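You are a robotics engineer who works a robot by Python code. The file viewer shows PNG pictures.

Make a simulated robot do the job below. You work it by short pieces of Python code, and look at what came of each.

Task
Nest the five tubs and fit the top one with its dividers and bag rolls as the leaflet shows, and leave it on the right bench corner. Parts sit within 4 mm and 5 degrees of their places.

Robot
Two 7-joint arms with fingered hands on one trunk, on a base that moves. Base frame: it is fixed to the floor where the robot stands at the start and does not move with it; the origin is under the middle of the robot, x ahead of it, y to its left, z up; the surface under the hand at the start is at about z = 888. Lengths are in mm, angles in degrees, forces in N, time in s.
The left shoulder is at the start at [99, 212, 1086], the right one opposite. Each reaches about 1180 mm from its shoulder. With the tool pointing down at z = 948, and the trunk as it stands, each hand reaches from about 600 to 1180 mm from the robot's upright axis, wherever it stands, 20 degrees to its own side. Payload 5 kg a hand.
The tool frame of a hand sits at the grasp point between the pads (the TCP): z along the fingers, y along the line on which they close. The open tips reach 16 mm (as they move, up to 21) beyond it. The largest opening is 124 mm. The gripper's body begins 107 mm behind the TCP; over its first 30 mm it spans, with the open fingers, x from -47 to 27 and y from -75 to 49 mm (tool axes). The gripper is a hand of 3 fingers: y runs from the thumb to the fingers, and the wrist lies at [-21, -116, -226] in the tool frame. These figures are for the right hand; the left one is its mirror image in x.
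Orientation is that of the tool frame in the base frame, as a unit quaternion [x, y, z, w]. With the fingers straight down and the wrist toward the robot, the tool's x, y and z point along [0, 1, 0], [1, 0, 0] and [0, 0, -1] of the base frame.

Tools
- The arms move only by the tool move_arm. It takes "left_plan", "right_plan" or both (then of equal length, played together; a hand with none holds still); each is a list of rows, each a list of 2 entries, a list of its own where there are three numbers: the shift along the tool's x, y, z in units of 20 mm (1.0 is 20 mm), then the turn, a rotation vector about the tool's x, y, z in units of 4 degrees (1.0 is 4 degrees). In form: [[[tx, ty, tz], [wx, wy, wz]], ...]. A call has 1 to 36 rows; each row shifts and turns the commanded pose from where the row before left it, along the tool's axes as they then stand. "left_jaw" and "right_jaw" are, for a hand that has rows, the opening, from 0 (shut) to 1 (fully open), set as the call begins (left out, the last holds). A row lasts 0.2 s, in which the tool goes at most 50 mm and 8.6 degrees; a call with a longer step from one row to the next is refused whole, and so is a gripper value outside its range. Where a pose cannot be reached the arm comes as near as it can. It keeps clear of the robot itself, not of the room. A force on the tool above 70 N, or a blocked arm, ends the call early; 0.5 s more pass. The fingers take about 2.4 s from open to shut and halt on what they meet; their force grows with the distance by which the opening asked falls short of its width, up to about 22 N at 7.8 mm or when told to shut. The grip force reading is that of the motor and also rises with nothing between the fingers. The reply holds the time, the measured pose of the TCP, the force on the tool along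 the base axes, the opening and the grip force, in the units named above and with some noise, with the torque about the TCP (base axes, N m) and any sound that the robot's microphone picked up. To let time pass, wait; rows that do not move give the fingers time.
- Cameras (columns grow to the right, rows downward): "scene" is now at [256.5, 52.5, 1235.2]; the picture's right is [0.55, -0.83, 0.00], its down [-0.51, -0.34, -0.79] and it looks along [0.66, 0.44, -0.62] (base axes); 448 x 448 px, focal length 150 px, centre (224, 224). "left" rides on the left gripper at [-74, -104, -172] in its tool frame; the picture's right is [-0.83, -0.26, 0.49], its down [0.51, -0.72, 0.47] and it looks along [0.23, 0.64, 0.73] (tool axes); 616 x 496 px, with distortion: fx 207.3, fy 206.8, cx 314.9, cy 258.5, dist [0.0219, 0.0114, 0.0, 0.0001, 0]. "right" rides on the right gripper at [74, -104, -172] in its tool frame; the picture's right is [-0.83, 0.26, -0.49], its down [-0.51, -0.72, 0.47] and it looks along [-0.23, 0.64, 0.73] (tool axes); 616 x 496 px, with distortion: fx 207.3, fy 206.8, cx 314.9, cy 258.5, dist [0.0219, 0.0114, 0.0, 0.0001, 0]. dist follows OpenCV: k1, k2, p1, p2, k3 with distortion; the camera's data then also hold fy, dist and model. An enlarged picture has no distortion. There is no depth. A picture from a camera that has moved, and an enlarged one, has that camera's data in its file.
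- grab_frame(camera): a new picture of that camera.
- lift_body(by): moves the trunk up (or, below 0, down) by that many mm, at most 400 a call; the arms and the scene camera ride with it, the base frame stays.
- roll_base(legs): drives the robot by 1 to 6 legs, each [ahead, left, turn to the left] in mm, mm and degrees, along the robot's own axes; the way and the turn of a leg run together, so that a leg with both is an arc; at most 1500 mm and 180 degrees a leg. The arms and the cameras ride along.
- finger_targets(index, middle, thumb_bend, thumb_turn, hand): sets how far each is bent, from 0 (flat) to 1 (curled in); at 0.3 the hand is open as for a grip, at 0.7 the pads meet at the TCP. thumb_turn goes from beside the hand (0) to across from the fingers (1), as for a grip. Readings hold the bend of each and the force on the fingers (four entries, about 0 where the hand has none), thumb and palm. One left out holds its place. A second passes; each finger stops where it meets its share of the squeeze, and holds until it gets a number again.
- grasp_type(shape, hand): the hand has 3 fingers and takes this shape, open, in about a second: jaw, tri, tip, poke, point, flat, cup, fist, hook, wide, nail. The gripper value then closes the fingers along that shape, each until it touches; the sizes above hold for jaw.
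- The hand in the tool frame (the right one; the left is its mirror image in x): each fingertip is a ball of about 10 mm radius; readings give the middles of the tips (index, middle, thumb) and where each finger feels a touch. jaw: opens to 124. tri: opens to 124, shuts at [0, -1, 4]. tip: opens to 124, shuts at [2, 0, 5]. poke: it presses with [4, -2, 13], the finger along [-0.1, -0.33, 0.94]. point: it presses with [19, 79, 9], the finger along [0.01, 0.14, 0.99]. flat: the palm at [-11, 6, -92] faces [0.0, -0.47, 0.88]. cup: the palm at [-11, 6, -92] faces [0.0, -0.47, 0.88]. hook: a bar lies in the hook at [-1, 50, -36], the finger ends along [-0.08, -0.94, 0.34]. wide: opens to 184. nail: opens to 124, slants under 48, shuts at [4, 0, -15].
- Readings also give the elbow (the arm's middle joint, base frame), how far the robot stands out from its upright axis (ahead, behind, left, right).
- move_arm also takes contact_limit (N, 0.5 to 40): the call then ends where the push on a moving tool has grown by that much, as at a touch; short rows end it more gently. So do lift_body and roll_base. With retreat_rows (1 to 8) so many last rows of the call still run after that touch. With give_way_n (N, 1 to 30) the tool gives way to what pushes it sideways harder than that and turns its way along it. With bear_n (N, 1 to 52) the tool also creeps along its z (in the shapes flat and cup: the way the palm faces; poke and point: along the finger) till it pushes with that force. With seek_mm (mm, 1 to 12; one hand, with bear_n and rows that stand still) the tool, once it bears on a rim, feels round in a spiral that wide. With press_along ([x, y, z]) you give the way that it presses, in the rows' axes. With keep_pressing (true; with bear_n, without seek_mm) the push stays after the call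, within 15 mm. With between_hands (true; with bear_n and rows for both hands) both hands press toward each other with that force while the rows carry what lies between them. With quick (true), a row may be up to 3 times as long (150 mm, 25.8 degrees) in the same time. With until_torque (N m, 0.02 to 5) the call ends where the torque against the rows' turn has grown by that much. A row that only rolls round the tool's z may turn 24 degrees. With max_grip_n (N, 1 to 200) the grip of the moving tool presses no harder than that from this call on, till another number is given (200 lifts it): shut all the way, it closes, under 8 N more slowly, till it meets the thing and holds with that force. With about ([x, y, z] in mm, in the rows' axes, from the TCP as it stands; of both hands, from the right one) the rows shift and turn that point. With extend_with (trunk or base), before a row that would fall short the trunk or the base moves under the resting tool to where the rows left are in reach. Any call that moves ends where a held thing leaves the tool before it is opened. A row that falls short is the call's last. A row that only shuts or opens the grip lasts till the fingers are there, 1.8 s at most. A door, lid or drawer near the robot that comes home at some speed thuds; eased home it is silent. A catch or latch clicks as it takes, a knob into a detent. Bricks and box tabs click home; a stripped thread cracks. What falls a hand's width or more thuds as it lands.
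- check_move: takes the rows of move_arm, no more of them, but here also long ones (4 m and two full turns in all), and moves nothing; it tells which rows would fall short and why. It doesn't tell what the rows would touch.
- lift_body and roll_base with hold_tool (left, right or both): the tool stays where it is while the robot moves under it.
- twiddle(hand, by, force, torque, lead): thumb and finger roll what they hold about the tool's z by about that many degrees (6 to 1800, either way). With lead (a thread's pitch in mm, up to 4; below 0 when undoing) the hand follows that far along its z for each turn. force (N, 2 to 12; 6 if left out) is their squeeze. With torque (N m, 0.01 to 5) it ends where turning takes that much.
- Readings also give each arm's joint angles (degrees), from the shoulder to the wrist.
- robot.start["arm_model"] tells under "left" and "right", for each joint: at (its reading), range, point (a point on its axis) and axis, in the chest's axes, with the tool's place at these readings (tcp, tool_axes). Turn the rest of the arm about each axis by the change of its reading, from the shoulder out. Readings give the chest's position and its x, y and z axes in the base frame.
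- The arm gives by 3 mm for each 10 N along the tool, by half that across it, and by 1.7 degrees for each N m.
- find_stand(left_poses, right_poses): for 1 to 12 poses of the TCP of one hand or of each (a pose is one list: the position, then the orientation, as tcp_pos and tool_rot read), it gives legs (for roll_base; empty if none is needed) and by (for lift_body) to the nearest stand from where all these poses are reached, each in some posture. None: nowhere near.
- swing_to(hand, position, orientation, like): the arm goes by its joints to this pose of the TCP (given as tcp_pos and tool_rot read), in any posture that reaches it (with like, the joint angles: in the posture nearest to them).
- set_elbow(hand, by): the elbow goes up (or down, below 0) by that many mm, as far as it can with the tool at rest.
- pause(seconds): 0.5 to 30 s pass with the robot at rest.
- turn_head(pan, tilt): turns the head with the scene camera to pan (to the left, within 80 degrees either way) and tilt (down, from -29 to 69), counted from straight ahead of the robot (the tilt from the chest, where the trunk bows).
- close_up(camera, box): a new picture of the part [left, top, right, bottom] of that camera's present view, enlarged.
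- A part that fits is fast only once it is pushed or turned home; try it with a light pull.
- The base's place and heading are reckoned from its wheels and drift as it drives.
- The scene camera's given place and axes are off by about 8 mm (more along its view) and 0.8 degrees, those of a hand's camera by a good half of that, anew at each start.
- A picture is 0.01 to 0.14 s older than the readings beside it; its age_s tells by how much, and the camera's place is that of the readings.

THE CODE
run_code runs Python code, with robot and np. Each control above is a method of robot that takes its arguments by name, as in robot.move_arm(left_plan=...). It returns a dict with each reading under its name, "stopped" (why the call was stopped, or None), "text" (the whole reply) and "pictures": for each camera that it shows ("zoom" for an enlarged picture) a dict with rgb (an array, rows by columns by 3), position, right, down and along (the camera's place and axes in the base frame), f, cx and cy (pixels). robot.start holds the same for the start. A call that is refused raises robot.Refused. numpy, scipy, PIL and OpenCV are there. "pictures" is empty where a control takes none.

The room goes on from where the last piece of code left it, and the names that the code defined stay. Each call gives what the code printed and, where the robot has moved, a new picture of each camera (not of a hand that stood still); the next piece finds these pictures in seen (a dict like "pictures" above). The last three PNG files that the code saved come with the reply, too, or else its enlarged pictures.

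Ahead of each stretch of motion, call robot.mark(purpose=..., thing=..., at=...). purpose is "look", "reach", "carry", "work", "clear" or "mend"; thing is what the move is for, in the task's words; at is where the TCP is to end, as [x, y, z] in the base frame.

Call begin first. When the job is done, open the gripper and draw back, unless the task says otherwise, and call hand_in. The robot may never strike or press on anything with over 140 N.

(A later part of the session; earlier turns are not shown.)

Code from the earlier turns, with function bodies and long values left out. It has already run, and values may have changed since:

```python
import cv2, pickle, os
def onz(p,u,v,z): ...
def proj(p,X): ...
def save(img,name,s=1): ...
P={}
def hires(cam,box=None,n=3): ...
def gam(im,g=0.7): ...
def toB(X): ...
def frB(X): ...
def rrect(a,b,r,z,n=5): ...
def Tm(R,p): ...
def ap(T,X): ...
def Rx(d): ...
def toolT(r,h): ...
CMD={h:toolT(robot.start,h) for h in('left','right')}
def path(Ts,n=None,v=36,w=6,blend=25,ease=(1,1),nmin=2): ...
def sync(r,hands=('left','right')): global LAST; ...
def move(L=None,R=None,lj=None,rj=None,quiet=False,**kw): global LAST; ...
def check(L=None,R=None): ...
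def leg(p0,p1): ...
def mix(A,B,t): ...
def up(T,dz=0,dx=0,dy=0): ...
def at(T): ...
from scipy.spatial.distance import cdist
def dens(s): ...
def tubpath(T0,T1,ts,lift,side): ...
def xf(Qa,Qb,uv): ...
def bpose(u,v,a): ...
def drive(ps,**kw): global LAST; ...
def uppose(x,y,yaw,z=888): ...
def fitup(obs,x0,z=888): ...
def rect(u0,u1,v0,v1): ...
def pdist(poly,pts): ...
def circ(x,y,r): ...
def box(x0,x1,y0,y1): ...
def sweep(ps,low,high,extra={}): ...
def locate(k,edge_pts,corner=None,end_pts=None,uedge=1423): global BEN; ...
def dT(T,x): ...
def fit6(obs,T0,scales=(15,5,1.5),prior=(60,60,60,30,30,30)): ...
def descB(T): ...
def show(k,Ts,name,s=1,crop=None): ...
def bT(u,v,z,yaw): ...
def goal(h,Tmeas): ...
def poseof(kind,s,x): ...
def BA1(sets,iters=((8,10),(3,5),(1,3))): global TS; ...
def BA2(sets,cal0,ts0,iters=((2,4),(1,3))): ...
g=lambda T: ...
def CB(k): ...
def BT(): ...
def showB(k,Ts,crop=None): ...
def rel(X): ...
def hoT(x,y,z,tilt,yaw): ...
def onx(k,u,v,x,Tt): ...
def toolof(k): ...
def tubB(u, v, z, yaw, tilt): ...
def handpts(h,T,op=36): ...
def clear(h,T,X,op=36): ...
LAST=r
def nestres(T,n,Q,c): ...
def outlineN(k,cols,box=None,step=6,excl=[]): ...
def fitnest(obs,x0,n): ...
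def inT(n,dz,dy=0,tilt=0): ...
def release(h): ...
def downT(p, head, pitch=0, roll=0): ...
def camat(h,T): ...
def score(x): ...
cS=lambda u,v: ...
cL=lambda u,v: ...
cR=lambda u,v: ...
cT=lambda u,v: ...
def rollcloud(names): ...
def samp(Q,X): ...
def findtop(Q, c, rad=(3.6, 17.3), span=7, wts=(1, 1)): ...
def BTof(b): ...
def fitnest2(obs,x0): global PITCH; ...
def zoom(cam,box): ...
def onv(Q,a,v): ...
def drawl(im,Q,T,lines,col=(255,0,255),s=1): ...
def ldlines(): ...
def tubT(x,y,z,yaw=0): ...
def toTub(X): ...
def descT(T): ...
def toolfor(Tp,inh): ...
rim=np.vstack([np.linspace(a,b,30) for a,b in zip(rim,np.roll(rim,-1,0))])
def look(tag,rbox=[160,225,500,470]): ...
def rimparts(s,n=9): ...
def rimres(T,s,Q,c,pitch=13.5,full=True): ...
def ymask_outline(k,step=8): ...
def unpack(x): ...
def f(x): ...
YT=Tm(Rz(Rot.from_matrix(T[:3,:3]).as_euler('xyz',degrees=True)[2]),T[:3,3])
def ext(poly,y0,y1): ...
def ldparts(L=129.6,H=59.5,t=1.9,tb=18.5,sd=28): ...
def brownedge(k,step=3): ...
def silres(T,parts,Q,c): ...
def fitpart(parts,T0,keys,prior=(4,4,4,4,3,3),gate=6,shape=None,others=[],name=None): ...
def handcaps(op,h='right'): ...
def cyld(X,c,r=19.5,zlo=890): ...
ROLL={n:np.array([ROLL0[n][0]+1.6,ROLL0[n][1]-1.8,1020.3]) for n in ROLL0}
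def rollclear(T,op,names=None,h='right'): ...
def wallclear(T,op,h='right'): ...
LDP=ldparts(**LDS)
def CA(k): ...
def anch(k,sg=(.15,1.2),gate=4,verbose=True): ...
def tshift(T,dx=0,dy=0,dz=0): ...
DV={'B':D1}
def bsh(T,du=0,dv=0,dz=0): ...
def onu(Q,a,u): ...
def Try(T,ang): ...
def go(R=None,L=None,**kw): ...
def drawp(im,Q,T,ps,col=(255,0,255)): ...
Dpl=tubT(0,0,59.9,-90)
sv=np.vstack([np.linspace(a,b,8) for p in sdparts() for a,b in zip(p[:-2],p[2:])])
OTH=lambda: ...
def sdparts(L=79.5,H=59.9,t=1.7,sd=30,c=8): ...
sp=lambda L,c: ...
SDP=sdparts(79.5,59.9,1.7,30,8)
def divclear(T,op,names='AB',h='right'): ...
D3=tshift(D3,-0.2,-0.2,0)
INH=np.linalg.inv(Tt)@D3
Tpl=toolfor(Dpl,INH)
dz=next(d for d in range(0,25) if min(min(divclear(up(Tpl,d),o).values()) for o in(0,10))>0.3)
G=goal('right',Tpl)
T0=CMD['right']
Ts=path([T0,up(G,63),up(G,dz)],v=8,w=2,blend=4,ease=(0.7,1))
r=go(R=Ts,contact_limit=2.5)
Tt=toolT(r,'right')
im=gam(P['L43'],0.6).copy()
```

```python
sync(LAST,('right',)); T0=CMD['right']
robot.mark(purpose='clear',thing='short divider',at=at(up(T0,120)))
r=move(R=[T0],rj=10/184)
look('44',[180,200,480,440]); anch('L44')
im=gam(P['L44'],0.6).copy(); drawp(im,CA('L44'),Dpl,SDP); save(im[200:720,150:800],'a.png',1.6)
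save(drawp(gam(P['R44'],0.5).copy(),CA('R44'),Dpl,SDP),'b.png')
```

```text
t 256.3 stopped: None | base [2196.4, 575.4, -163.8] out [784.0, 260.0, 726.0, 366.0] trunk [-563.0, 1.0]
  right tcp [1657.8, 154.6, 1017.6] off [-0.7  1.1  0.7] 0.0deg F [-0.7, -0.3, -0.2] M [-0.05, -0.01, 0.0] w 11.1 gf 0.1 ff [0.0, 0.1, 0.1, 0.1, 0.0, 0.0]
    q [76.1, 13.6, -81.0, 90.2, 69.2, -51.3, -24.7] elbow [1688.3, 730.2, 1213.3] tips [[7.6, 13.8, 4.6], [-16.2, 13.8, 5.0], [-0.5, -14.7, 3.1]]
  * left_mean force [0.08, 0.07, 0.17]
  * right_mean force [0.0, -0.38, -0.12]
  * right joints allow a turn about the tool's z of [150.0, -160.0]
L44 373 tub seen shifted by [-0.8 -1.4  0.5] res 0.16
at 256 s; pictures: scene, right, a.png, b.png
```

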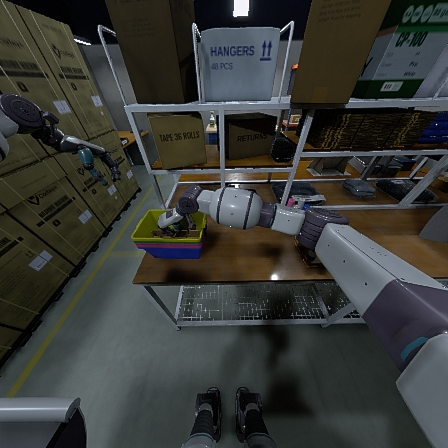

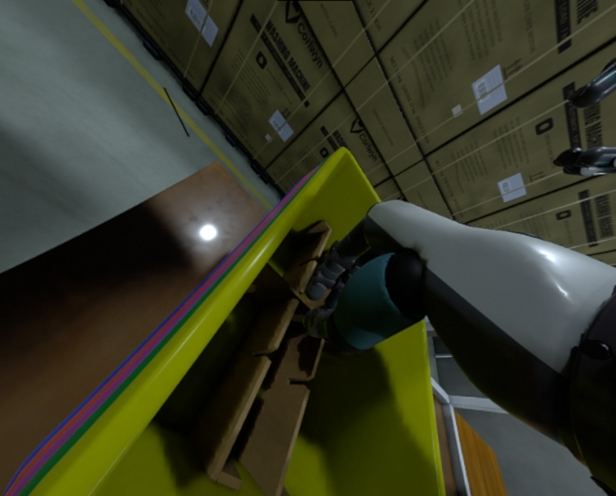

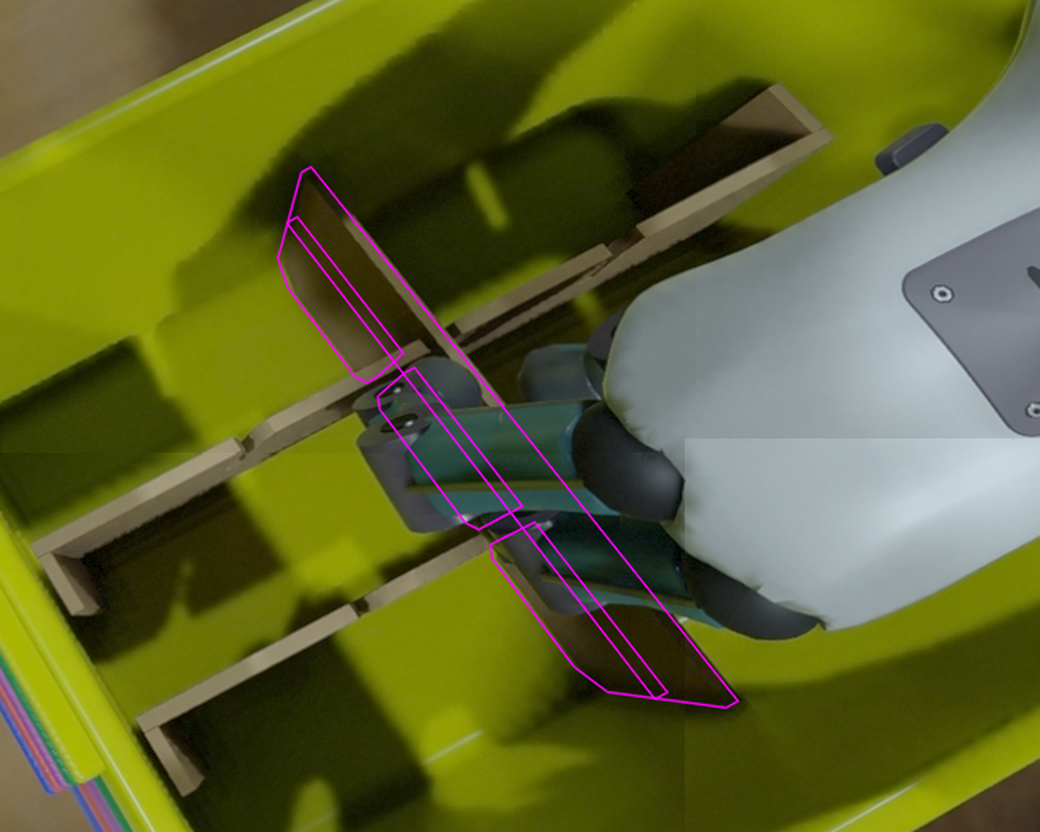

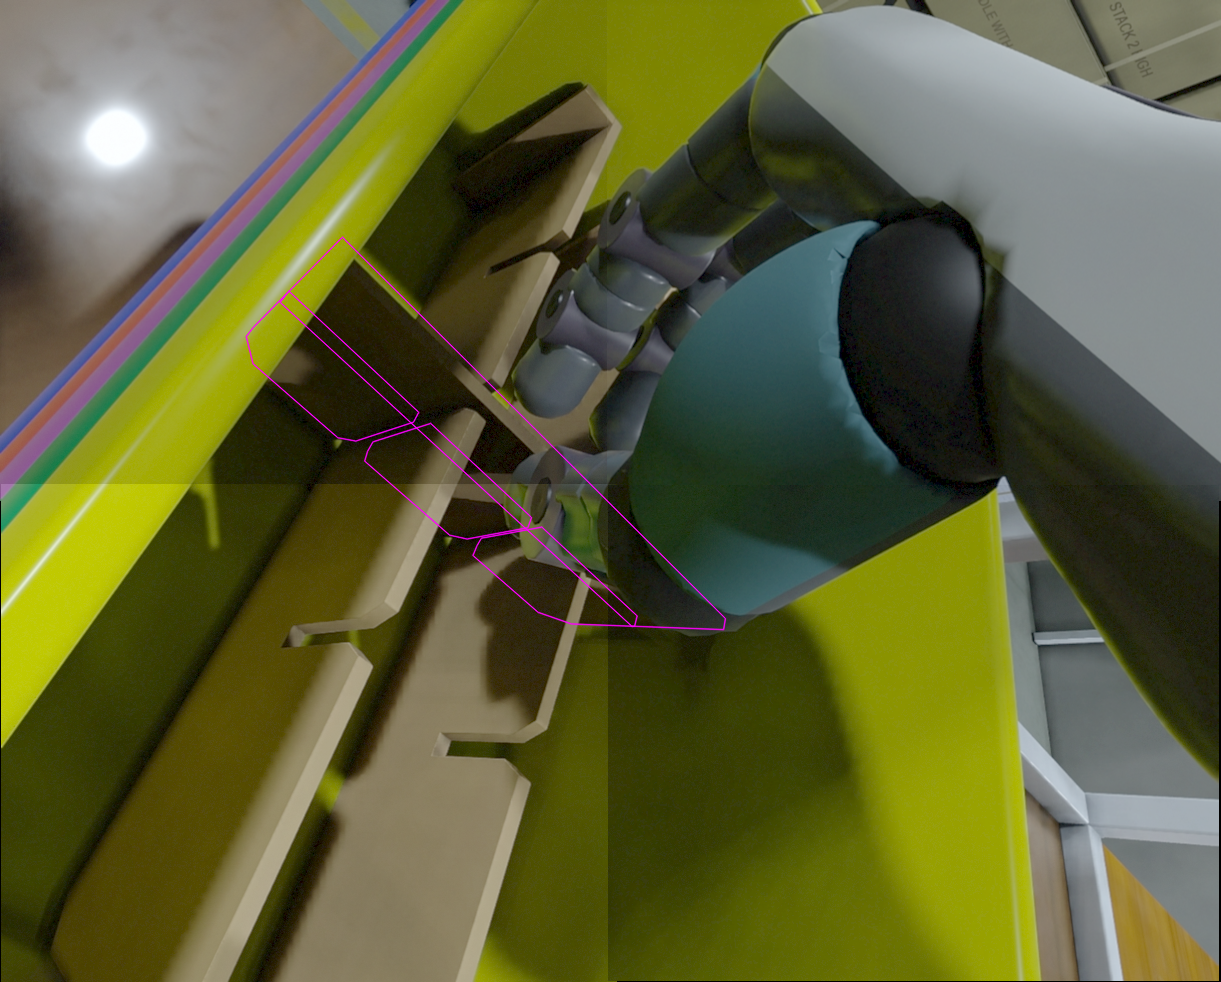

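```python
DV['S3']=Dpl
def frameclear(T,op=10,h='right'):
    p,rad,lab=handcaps(op,h); X=toB(ap(T,p)); rad=np.where(lab=='c',34,rad)
    boxes=[((885,818,880),(920,848,1700)),((500,848,1250),(922,2500,1560)),((500,0,1172),(922,848,1560)),((885,0,880),(916,2500,918)),((885,400,880),(920,435,1200))]
    d=np.min([np.linalg.norm(np.maximum(np.maximum(np.array(a)-X,X-np.array(b)),0),axis=1) for a,b in boxes],0)-rad
    return round(float(d.min()),1),lab[d.argmin()]
for lean in(0,3,6):
  for rl in(8,12,15):
    f=lambda u:Try(downT([u,974,954],-90,-lean),rl)
    best=max(((min(min(rollclear(up(f(u),dz),9).values()) for dz in(0,10,20,35)),u) for u in range(985,1012)))
    print('S2',lean,rl,best,frameclear(f(best[1])))
for lean in(0,4,8,12,16):
  for dv_ in(0,4):
    f=lambda u:Try(downT([u,950+dv_,953.5],-90,-lean),0)
    best=max(((min(min(rollclear(up(f(u),dz),9).values()) for dz in(0,10,20,35)),u) for u in np.arange(1070,1082,0.5)))
    print('S1',lean,dv_,best,rollclear(f(best[1]),9),frameclear(f(best[1])))
```

```text
S2 0 8 (1.4, 996) (1.4, np.str_('c'))
S2 0 12 (1.1, 991) (8.2, np.str_('c'))
S2 0 15 (0.7, 987) (13.5, np.str_('c'))
S2 3 8 (3.8, 996) (8.4, np.str_('c'))
S2 3 12 (3.1, 991) (14.3, np.str_('c'))
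S2 3 15 (2.7, 988) (19.8, np.str_('c'))
S2 6 8 (5.7, 996) (16.6, np.str_('c'))
S2 6 12 (5.5, 992) (22.4, np.str_('c'))
S2 6 15 (4.8, 988) (26.7, np.str_('c'))
S1 0 0 (-2.4, np.float64(1075.5)) {'i': 25.3, 'm': 22.3, 't': 0.7, 'e': -2.4, 'p': 33.9} (47.5, np.str_('c'))
S1 0 4 (-2.7, np.float64(1075.5)) {'i': 28.9, 'm': 26.0, 't': 0.1, 'e': -2.7, 'p': 35.7} (47.5, np.str_('c'))
S1 4 0 (-2.2, np.float64(1075.5)) {'i': 25.0, 'm': 21.9, 't': 0.1, 'e': -2.2, 'p': 37.1} (48.2, np.str_('c'))
S1 4 4 (-2.1, np.float64(1075.5)) {'i': 28.5, 'm': 25.6, 't': 0.0, 'e': -2.1, 'p': 39.2} (48.8, np.str_('c'))
S1 8 0 (-1.6, np.float64(1075.5)) {'i': 24.6, 'm': 21.5, 't': 0.0, 'e': -1.6, 'p': 40.6} (51.0, np.str_('c'))
S1 8 4 (-1.0, np.float64(1076.0)) {'i': 28.4, 'm': 25.0, 't': 0.3, 'e': -1.0, 'p': 42.7} (52.7, np.str_('c'))
S1 12 0 (-0.4, np.float64(1075.5)) {'i': 24.1, 'm': 21.0, 't': 0.5, 'e': -0.4, 'p': 43.9} (55.8, np.str_('c'))
S1 12 4 (0.6, np.float64(1075.5)) {'i': 27.7, 'm': 24.7, 't': 1.4, 'e': 0.6, 'p': 46.2} (57.5, np.str_('c'))
S1 16 0 (1.1, np.float64(1075.5)) {'i': 23.6, 'm': 20.5, 't': 1.6, 'e': 1.1, 'p': 47.6} (62.3, np.str_('c'))
S1 16 4 (2.5, np.float64(1075.5)) {'i': 27.1, 'm': 24.2, 't': 3.0, 'e': 2.5, 'p': 50.2} (64.5, np.str_('c'))
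at 256 s; pictures: none, as the robot has not moved
```

```python
TS2=Try(downT([995,974.5,954.0],-90,-5),9); T0=CMD['right']
way=[T0,up(T0,115),downT([1210,420,1150],30),downT([1130,760,1120],-45),bsh(TS2,25,-10,140),up(TS2,88)]
Ts=path(way,v=44,w=7.5,blend=45,ease=(1.2,1.2)); print(len(Ts))
print([min(wallclear(T,10).values()) for T in Ts[:12]],[min(rollclear(T,10).values()) for T in Ts[-12:]],[frameclear(T)[0] for T in Ts[-12:]])
pl,rl_,_=handcaps(41,'left'); pl=ap(toolT(LAST,'left'),pl)
def lclear(T,op=10): p,rad,_=handcaps(op); return round(float((cdist(ap(T,p),pl)-rl_[None]-rad[:,None]).min()))
print(min(lclear(T) for T in Ts))
robot.mark(purpose='reach',thing='short divider',at=at(TS2))
r=go(R=Ts)
if r:
    P['R45']=hires('right',None,3); P['L45']=hires('left',[345,220,605,425],2); anch('L45')
    print(descB(toolT(r,'right')))
    im=gam(P['R45'],0.55).copy(); Q=CA('R45')
    drawp(im,Q,bT(1010.8,974,955.3,0.5),SDP); drawp(im,Q,bT(1097,948.5,955.3,0),SDP)
    for n in ROLL: cv2.drawMarker(im,tuple(np.round(proj(Q,frB(ROLL[n]))[0]).astype(int)),(0,255,0),0,12,1)
    save(im,'a.png'); save(gam(P['L45'],0.6),'b.png')
```

```text
33
[39.4, 46.8, 60.2, 75.1, 85.6, 82.5, 65.5, 52.6, 48.7, 51.0, 53.6, 64.7] [131.9, 108.7, 89.0, 77.7, 72.9, 71.0, 63.7, 60.8, 51.6, 41.0, 28.1, 24.6] [169.2, 162.1, 152.2, 139.7, 121.2, 93.2, 66.1, 40.2, 18.0, 4.1, -3.0, -4.1]
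179
t 263.3 stopped: None | base [2196.4, 575.4, -163.8] out [935.0, 260.0, 726.0, 607.0] trunk [-563.0, 1.0]
  right tcp [1206.5, 848.9, 1044.6] off [2.92 3.67 2.6 ] 0.3deg F [0.2, 0.0, 0.1] M [-0.03, -0.03, 0.05] w 11.6 gf 0.0 ff [0.0, 0.1, 0.0, 0.0, 0.1, 0.0]
    q [77.8, 39.1, -63.0, 53.7, 36.3, -90.8, 102.8] elbow [1698.5, 941.5, 1267.7] tips [[7.6, 13.8, 4.6], [-16.2, 13.8, 5.0], [-0.5, -14.7, 3.1]]
  * right joints allow a turn about the tool's z of [30.0, -140.0]
L45 411 tub seen shifted by [-0.7 -1.4  0.4] res 0.16
(array([ 998.84,  977.2 , 1044.6 ]), array([-175.17,   -8.88,  179.  ]))
at 263 s; pictures: scene, right, a.png, b.png
```

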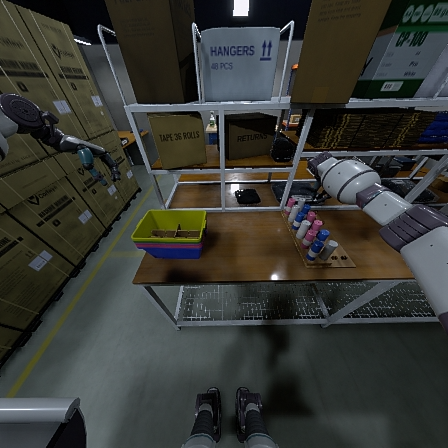

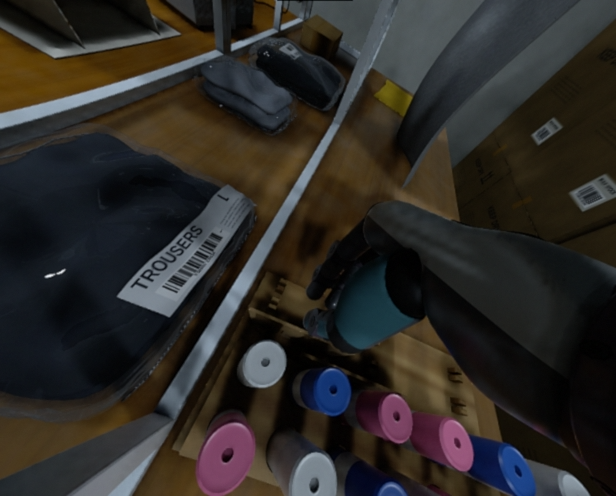

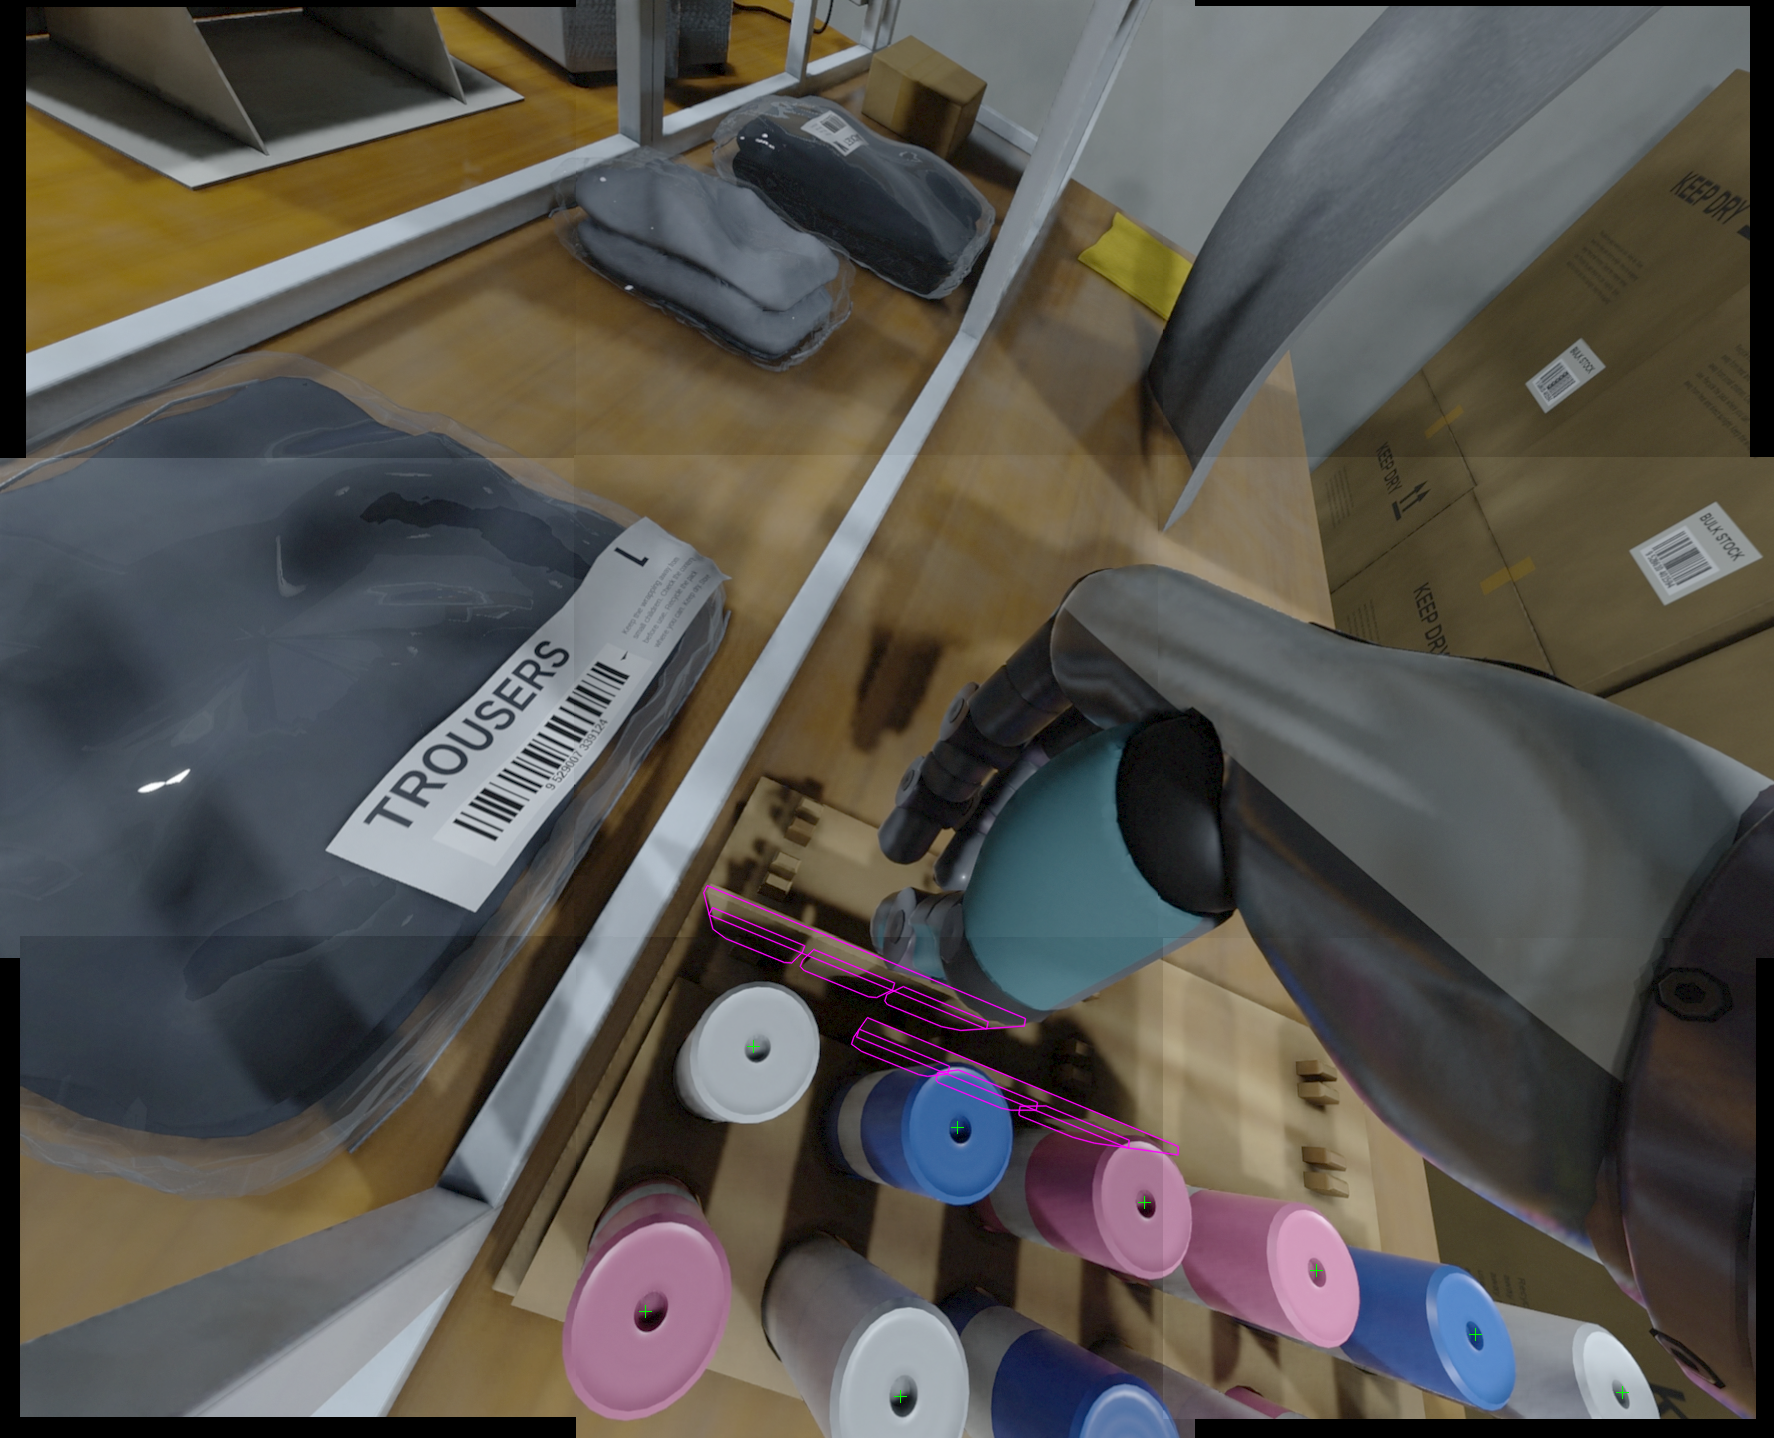

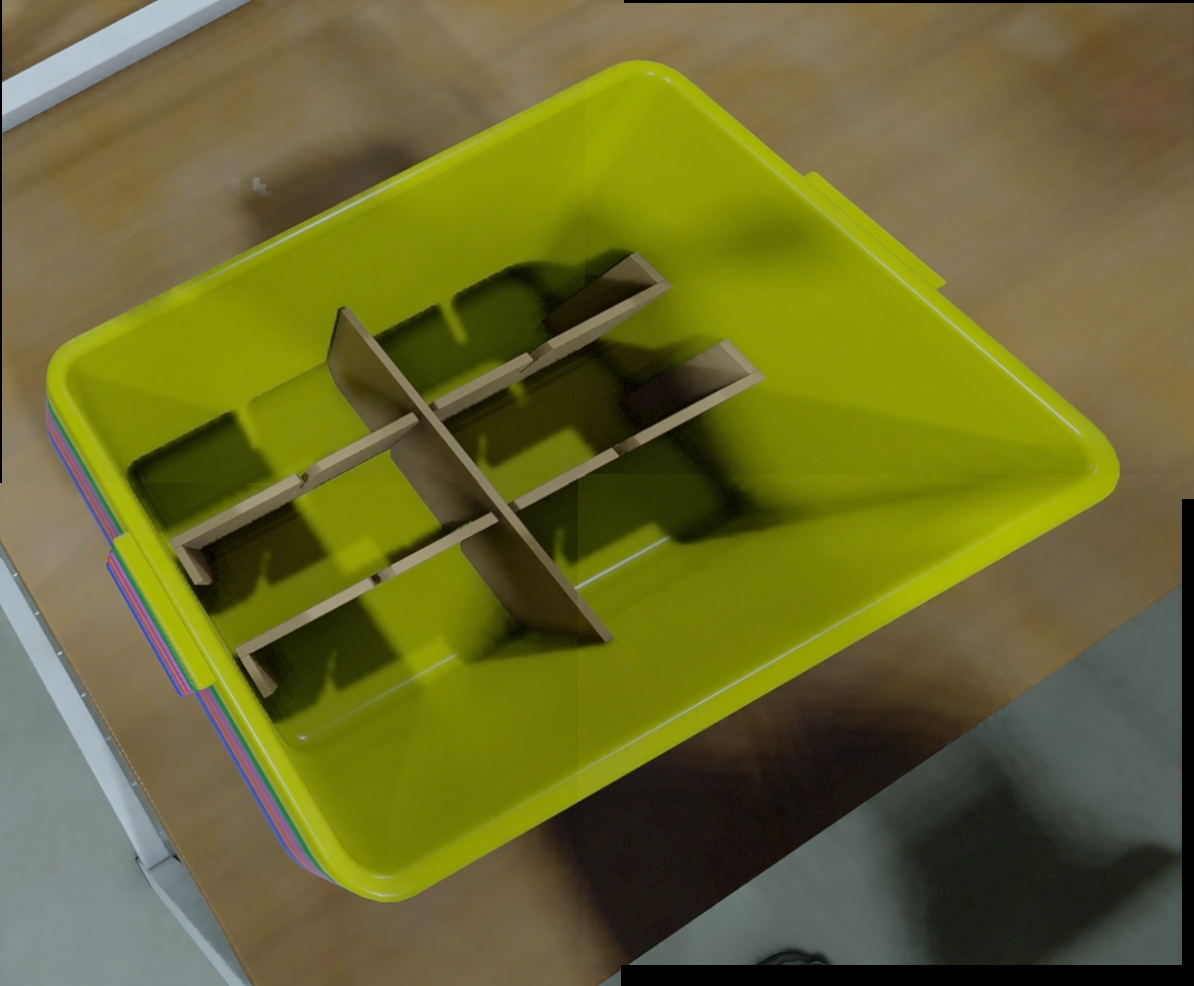

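```python
Q=CA('R45')
print('post foot',[np.round(toB(onz(Q,*a,915)),1) for a in[(495,1205),(440,1186)]],'rail edge',[np.round(toB(onz(Q,*a,915)),1) for a in[(620,962),(860,545)]],'cam',np.round(toB(Q['position'])))
for n in['R0','R1','R2','R3','R4','L0','L1']:
    c,sc_,_=findtop(Q,frB(ROLL[n]),wts=(1,0.5),span=4); print(n,np.round(toB(c)-ROLL[n],1),round(sc_,2))
P['R45z']=hires('right',[225,280,375,400],2); im=gam(P['R45z'],0.4).copy(); Q=CA('R45z')
drawp(im,Q,bT(1010.8,974,955.3,0.5),SDP[:1]); drawp(im,Q,bT(1097,948.5,955.3,0),SDP[:1]); save(im,'a.png')
```

```text
post foot [array([914.5, 849.4, 915. ]), array([893.9, 849.4, 915. ])] rail edge [array([910.4, 940.1, 915. ]), array([ 912.5, 1263.9,  915. ])] cam [ 948.  892. 1235.]
R0 [ 1.5 -0.   0. ] 2.48
R1 [ 1.2 -0.1  0. ] 2.38
R2 [ 0.8 -0.2  0. ] 2.57
R3 [ 0.5 -0.4  0. ] 2.69
R4 [-0.2 -0.6  0. ] 2.83
L0 [1.4 0.4 0. ] 2.74
L1 [0.9 0.3 0. ] 2.42
at 263 s; pictures: a.png
```

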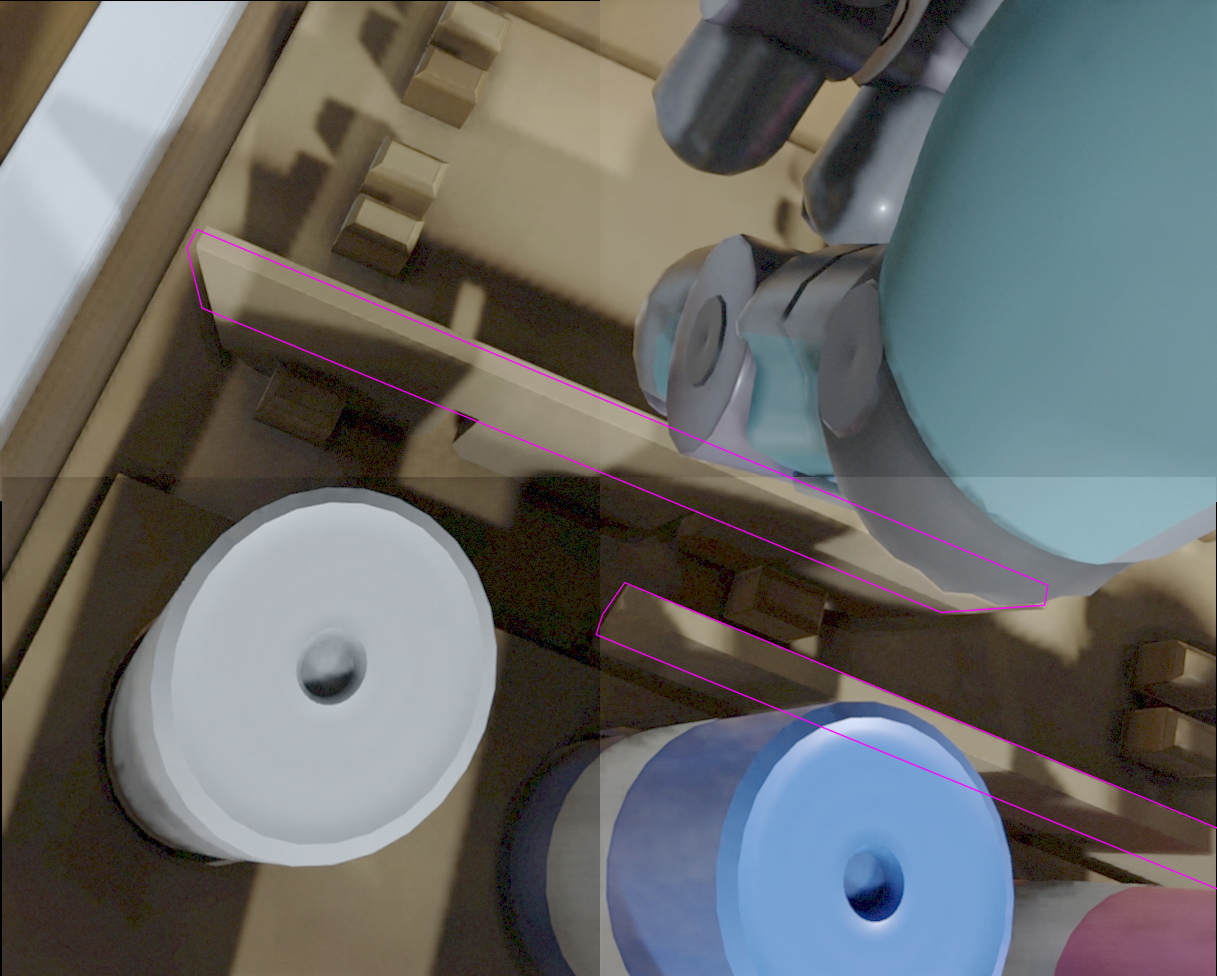

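```python
def frameclear(T,op=10,h='right'):
    p,rad,lab=handcaps(op,h); X=toB(ap(T,p)); rad=np.where(lab=='c',32,rad)
    boxes=[((885,818,880),(915,850,1700)),((500,848,1250),(916,2500,1560)),((500,0,1172),(916,848,1560)),((885,0,880),(914,2500,918)),((885,400,880),(915,435,1200))]
    d=np.min([np.linalg.norm(np.maximum(np.maximum(np.array(a)-X,X-np.array(b)),0),axis=1) for a,b in boxes],0)-rad
    return round(float(d.min()),1),str(lab[d.argmin()])
TS2=Try(downT([996.3,975.4,953.8],-90,-5),9); G=goal('right',TS2)
print(frameclear(toolT(LAST,'right')),frameclear(TS2))
r=go(R=path([CMD['right'],up(G,55),G],v=20,blend=15,ease=(1,1.3)))
Tt=toolT(r,'right'); print(descB(Tt)); e=toB(Tt[:3,3])-toB(TS2[:3,3])
if max(r['right_finger forces'])<1 and abs(e[1])<2 and abs(e[2])<2:
    r=move(R=[G],rj=0); Tt=toolT(r,'right')
P['R46']=hires('right',[200,220,460,420],2); save(drawp(gam(P['R46'],0.45).copy(),CA('R46'),bT(1012,975,955.3,0.5),SDP),'a.png')
```

```text
(6.1, 'c') (20.8, 'c')
t 265.2 stopped: None | base [2196.4, 575.4, -163.8] out [937.0, 260.0, 726.0, 605.0] trunk [-563.0, 1.0]
  right tcp [1203.6, 847.1, 954.8] off [1.94 4.34 3.58] 0.7deg F [0.2, 0.3, -0.4] M [0.02, 0.01, 0.02] w 11.6 gf 0.0 ff [0.0, 0.0, 0.0, 0.1, 0.0, 0.0]
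    q [73.5, 36.2, -64.3, 47.8, 35.2, -83.0, 104.9] elbow [1699.6, 919.4, 1230.9] tips [[7.6, 13.8, 4.6], [-16.2, 13.8, 5.0], [-0.5, -14.7, 3.1]]
  * right joints allow a turn about the tool's z of [20.0, -130.0]
(array([995.55, 976.29, 954.8 ]), array([-175.14,   -9.47,  179.1 ]))
t 266.3 stopped: None | base [2196.4, 575.4, -163.8] out [937.0, 260.0, 726.0, 601.0] trunk [-563.0, 1.0]
  right tcp [1203.7, 847.3, 954.7] off [2.04 4.54 3.48] 0.8deg F [0.7, 1.5, 0.4] M [0.02, -0.02, 0.03] w 3.0 gf 12.0 ff [4.6, 4.2, 0.1, 0.0, 8.2, 0.0]
    q [73.5, 36.3, -64.3, 47.8, 35.2, -83.0, 104.9] elbow [1699.6, 919.4, 1230.9] tips [[9.8, 8.9, 5.3], [-15.1, 9.0, 5.8], [0.5, -11.6, 3.7]]
  * left_mean force [0.06, -0.05, 0.18]
  * right_mean force [0.19, -0.11, 0.34]
  * right_touch [[9.8, 0.2, 5.0], [-14.9, 2.2, 5.2], [0.2, -3.4, 1.9]]
  * right joints allow a turn about the tool's z of [20.0, -130.0]
at 266 s; pictures: scene, right, a.png
```

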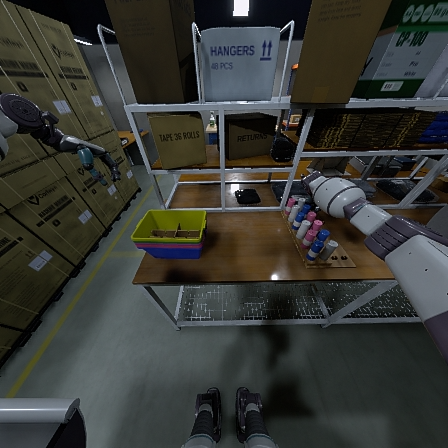

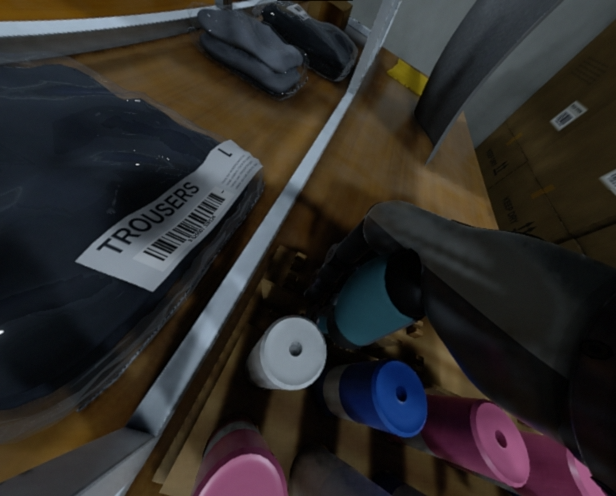

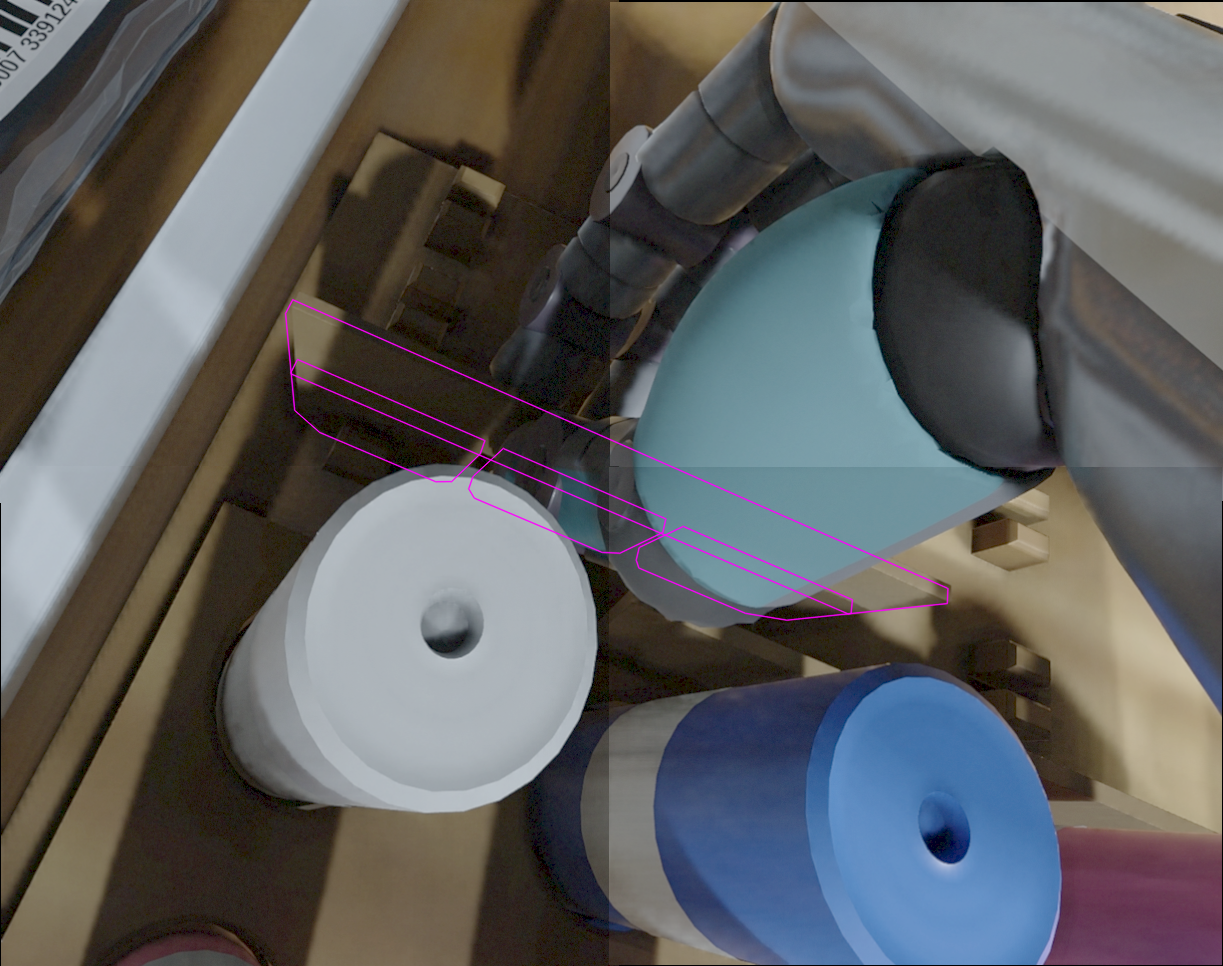

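```python
def natural(Tt,DS,tilt=3.5,pz=-4):
    # in-hand pose once the pinch has lined the plate up
    best=None
    for d in np.arange(-30,30,0.25):
        D=DS@Tm(np.eye(3),[0,0,pz])@Tm(Rx(d),[0,0,0])@Tm(np.eye(3),[0,0,-pz]); I=np.linalg.inv(Tt)@D
        e=abs(np.degrees(np.arcsin(I[1,2]))-tilt)
        if best is None or e<best[0]: best=(e,d,I)
    print('swing',best[1]); return best[2]
def pathgate(Ts,op,inh=None,pts=None,nroll=None):
    out=dict(wall=min(min(wallclear(T,op).values()) for T in Ts if np.linalg.norm(T[:2,3]-YT[:2,3])<330) if any(np.linalg.norm(T[:2,3]-YT[:2,3])<330 for T in Ts) else 99,roll=min(min(rollclear(T,op,nroll).values()) for T in Ts),frame=min(frameclear(T,op)[0] for T in Ts),left=min(lclear(T,op) for T in Ts))
    if inh is not None:
        out['part-roll']=round(min(float(cyld(toB(ap(T@inh,pts)),ROLL[n]).min()) for T in Ts for n in (nroll or ROLL)),1); out['part-rim']=round(min(float(cdist(ap(T@inh,pts),rim).min()) for T in Ts),1); out['part-u']=round(min(float(toB(ap(T@inh,pts))[:,0].min()) for T in Ts),1)
    print(len(Ts),out); return out
rim=ap(YT,rrect(148,98,14,134)); rim=np.vstack([np.linspace(a,b,30) for a,b in zip(rim,np.roll(rim,-1,0))])
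INH=natural(Tt,bT(1012,975.8,955.3,0.5))
Dpl=tubT(-60.3,0,59.9,90); Tpl=toolfor(Dpl,INH); print(descB(Tpl),wallclear(up(Tpl,10),10))
sync(LAST,('right',)); T0=CMD['right']
way=[T0,bsh(T0,0,2,20),bsh(T0,22,16,60),bsh(T0,60,16,160),downT([1150,800,1150],-25),downT([1215,430,1175],55),up(Tpl,175),up(Tpl,78)]
Ts=path(way,v=44,w=7.7,blend=30,ease=(1.7,1.2)); g=pathgate(Ts,0,INH,sv); print(check(R=Ts))
```

```text
swing -8.25
(array([1243.02,  121.58, 1005.87]), array([176.38,  -9.55,  -2.5 ])) {'i': 37.7, 'm': 19.3, 't': 53.0, 'e': 67.5, 'p': 42.0, 'w': 72.6, 'c': 97.0}
37 {'wall': 43.4, 'roll': 7.4, 'frame': 21.8, 'left': 105, 'part-roll': 30.3, 'part-rim': 19.4, 'part-u': 932.5}
Traceback (most recent call last):
  File "code130", line 19, in <module>
    Ts=path(way,v=44,w=7.7,blend=30,ease=(1.7,1.2)); g=pathgate(Ts,0,INH,sv); print(check(R=Ts))
                                                                                    ~~~~~^^^^^^
  File "code16", line 85, in check
    return robot.check_move(**a)['text']
           ~~~~~~~~~~~~~~~~^^^^^
Refused: the rows must be a list of 1 to 36 entries
at 266 s; pictures: none, as the robot has not moved
```

```python
Ts=path(way,n=36,v=44,w=7.7,blend=30,ease=(1.7,1.2))
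robot.mark(purpose='carry',thing='short divider',at=at(Tpl))
r=go(R=Ts)
def showfit(tag,D,parts):
    ims=[]
    for k in('L'+tag,'R'+tag):
        im=gam(P[k],0.55).copy(); Q=CA(k); drawp(im,Q,D,parts)
        for n in 'AB': drawl(im,Q,DV[n],ldlines()[:2],(0,255,255))
        uv=proj(Q,ap(D,np.vstack(parts))); l,t=np.maximum(uv.min(0).astype(int)-90,0); r_,b=uv.max(0).astype(int)+90; im=im[t:b,l:r_]
        ims.append(cv2.resize(im,(int(im.shape[1]*800/im.shape[0]),800),interpolation=cv2.INTER_CUBIC))
    save(np.hstack(ims),'a.png')
if r:
    look('47',[180,200,480,440]); anch('L47'); Tt=toolT(r,'right'); print(descT(Tt@INH))
    D4=fitpart(SDP,Tt@INH,['R47','L47'],gate=8,others=OTH())
    D4=fitpart(SDP,D4,['R47','L47'],gate=2.5,others=OTH())
    showfit('47',D4,SDP)
```

```text
t 274.0 stopped: None | base [2196.4, 575.4, -163.8] out [784.0, 260.0, 726.0, 290.0] trunk [-563.0, 1.0]
  right tcp [1685.1, 98.9, 1089.5] off [2.42 1.63 5.63] 0.5deg F [-0.3, -0.2, 0.5] M [-0.04, 0.0, 0.0] w 2.6 gf 11.7 ff [5.8, 4.0, 0.0, 0.0, 9.7, 0.0]
    q [77.0, 2.2, -69.9, 72.3, 89.5, -66.9, -22.9] elbow [1702.5, 634.7, 1226.8] tips [[7.9, 7.7, 3.6], [-15.4, 8.3, 4.0], [0.5, -11.6, 3.7]]
  * right_touch [[8.8, 1.1, 4.3], [-15.2, 0.0, 3.7], [-1.2, -2.7, 3.2]]
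  * right joints allow a turn about the tool's z of [160.0, -70.0]
L47 366 tub seen shifted by [-0.6 -1.4  0.5] res 0.16
(array([-59.3,  -2.7, 143.5]), array([ 0.5,  0.2, 90.1]))
fit (array([-57.5,  -2.1, 145.3]), array([ 1.3,  0.8, 87.8])) shape None [('R47', 186, 0.16), ('L47', 119, 0.31)]
fit (array([-57.5,  -2.1, 145.3]), array([ 1.2,  0.8, 87.8])) shape None [('R47', 184, 0.16), ('L47', 119, 0.29)]
at 274 s; pictures: scene, right, a.png
```

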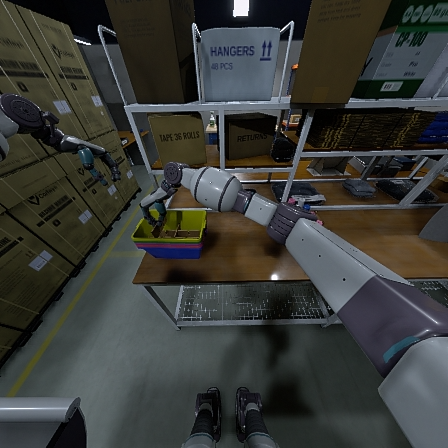

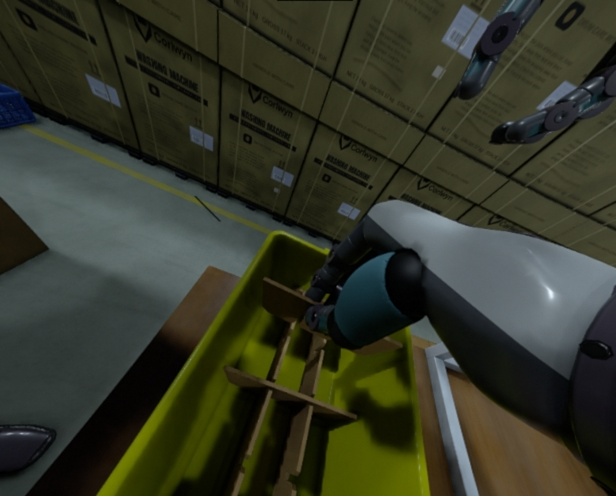

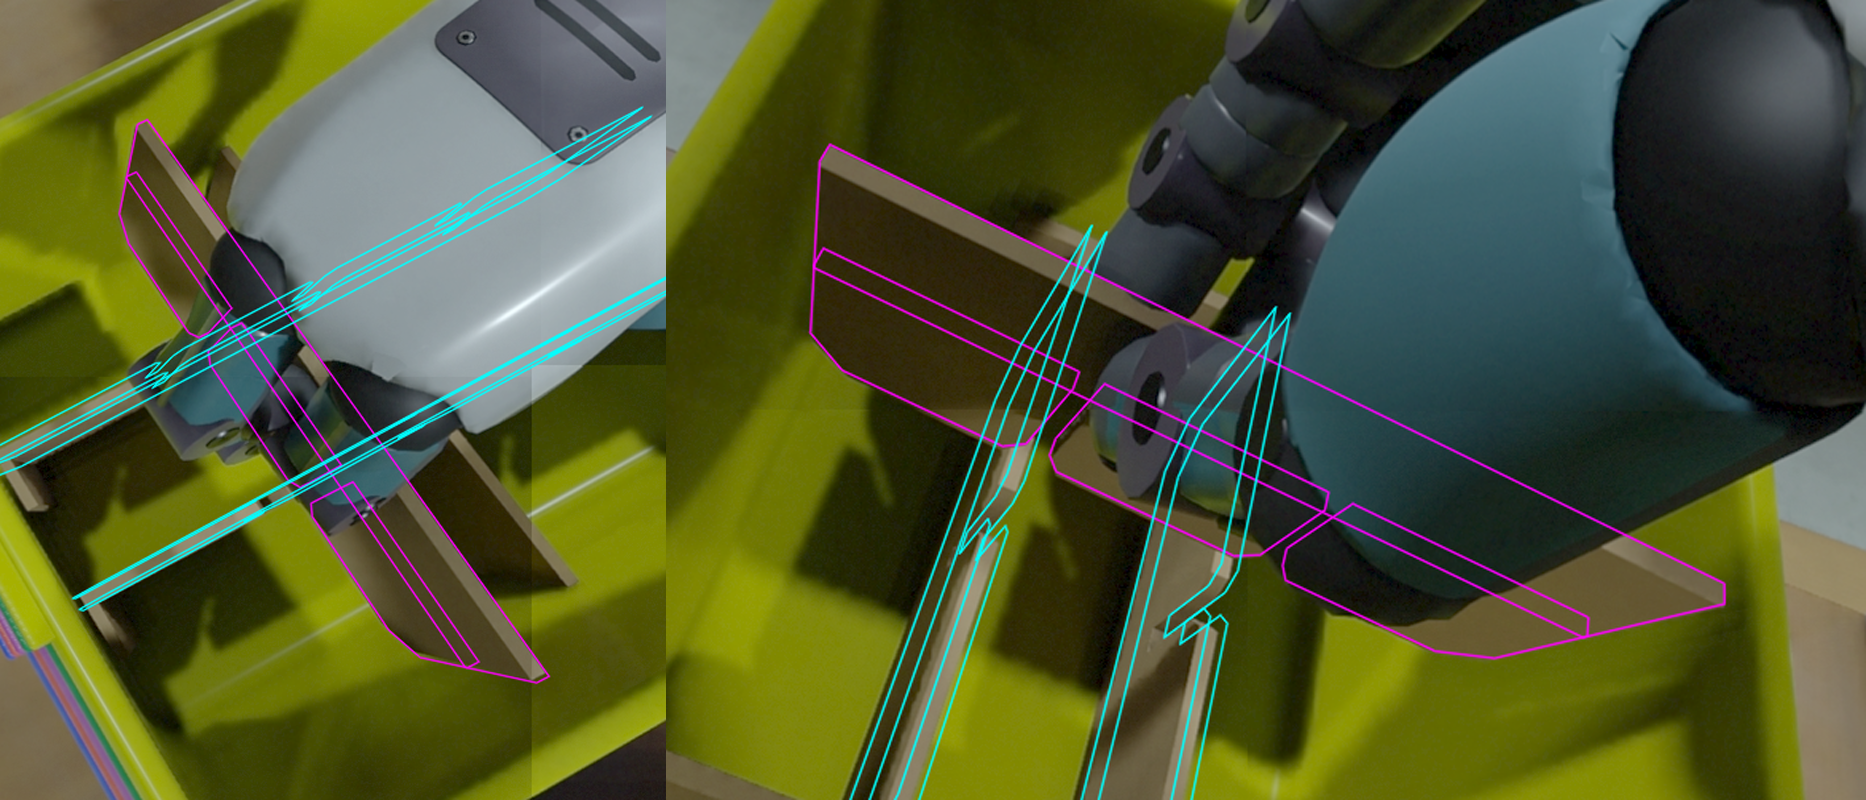

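```python
def refit(keys,names=None,extra=[]):
    for n in (names or list(DV)):
        DV[n]=fitpart(LDP if n in 'AB' else SDP,DV[n],keys,prior=(2,2,.3,1,.3,1),gate=2.5,others=[(DV[m],LDP if m in 'AB' else SDP) for m in DV if m!=n]+extra)
refit(['L45'])
print('R47:'); keep=dict(DV); refit(['R47'],extra=[(D4,SDP)]); DV.update(keep)
def insert(Dnow,Dpl,Tt):
    inh=np.linalg.inv(Tt)@Dnow; Tpl=toolfor(Dpl,inh)
    dz=next(d for d in range(0,30) if min(min(divclear(up(Tpl,d),o,list(DV)).values()) for o in(0,10))>0.3); print('stop above seat',dz,wallclear(up(Tpl,dz),10))
    G=goal('right',Tpl); T0=CMD['right']
    Ts=path([T0,up(G,64),up(G,dz)],v=8,w=2,blend=4,ease=(0.7,1))
    return inh,Ts
```

```text
fit (array([ 0.6, 23.1, 59.4]), array([ -0.1,  -0.5, 179.9])) shape None [('L45', 324, 0.21)]
fit (array([  0.2, -25.1,  59.7]), array([ -0.3,  -0.2, 179.7])) shape None [('L45', 332, 0.23)]
fit (array([ 0.9, -1.4, 59.8]), array([  0.6,   0. , -90. ])) shape None [('L45', 222, 0.22)]
R47:
fit (array([ 2.3, 22.9, 59.3]), array([  -0.2,   -0.3, -180. ])) shape None [('R47', 176, 0.27)]
fit (array([  2.6, -25.3,  59.6]), array([  0.4,  -0.1, 179.7])) shape None [('R47', 183, 0.11)]
fit (array([ 2.2, -1. , 59.7]), array([ -0.1,   0.2, -89.8])) shape None [('R47', 268, 0.14)]
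at 274 s; pictures: none, as the robot has not moved
```

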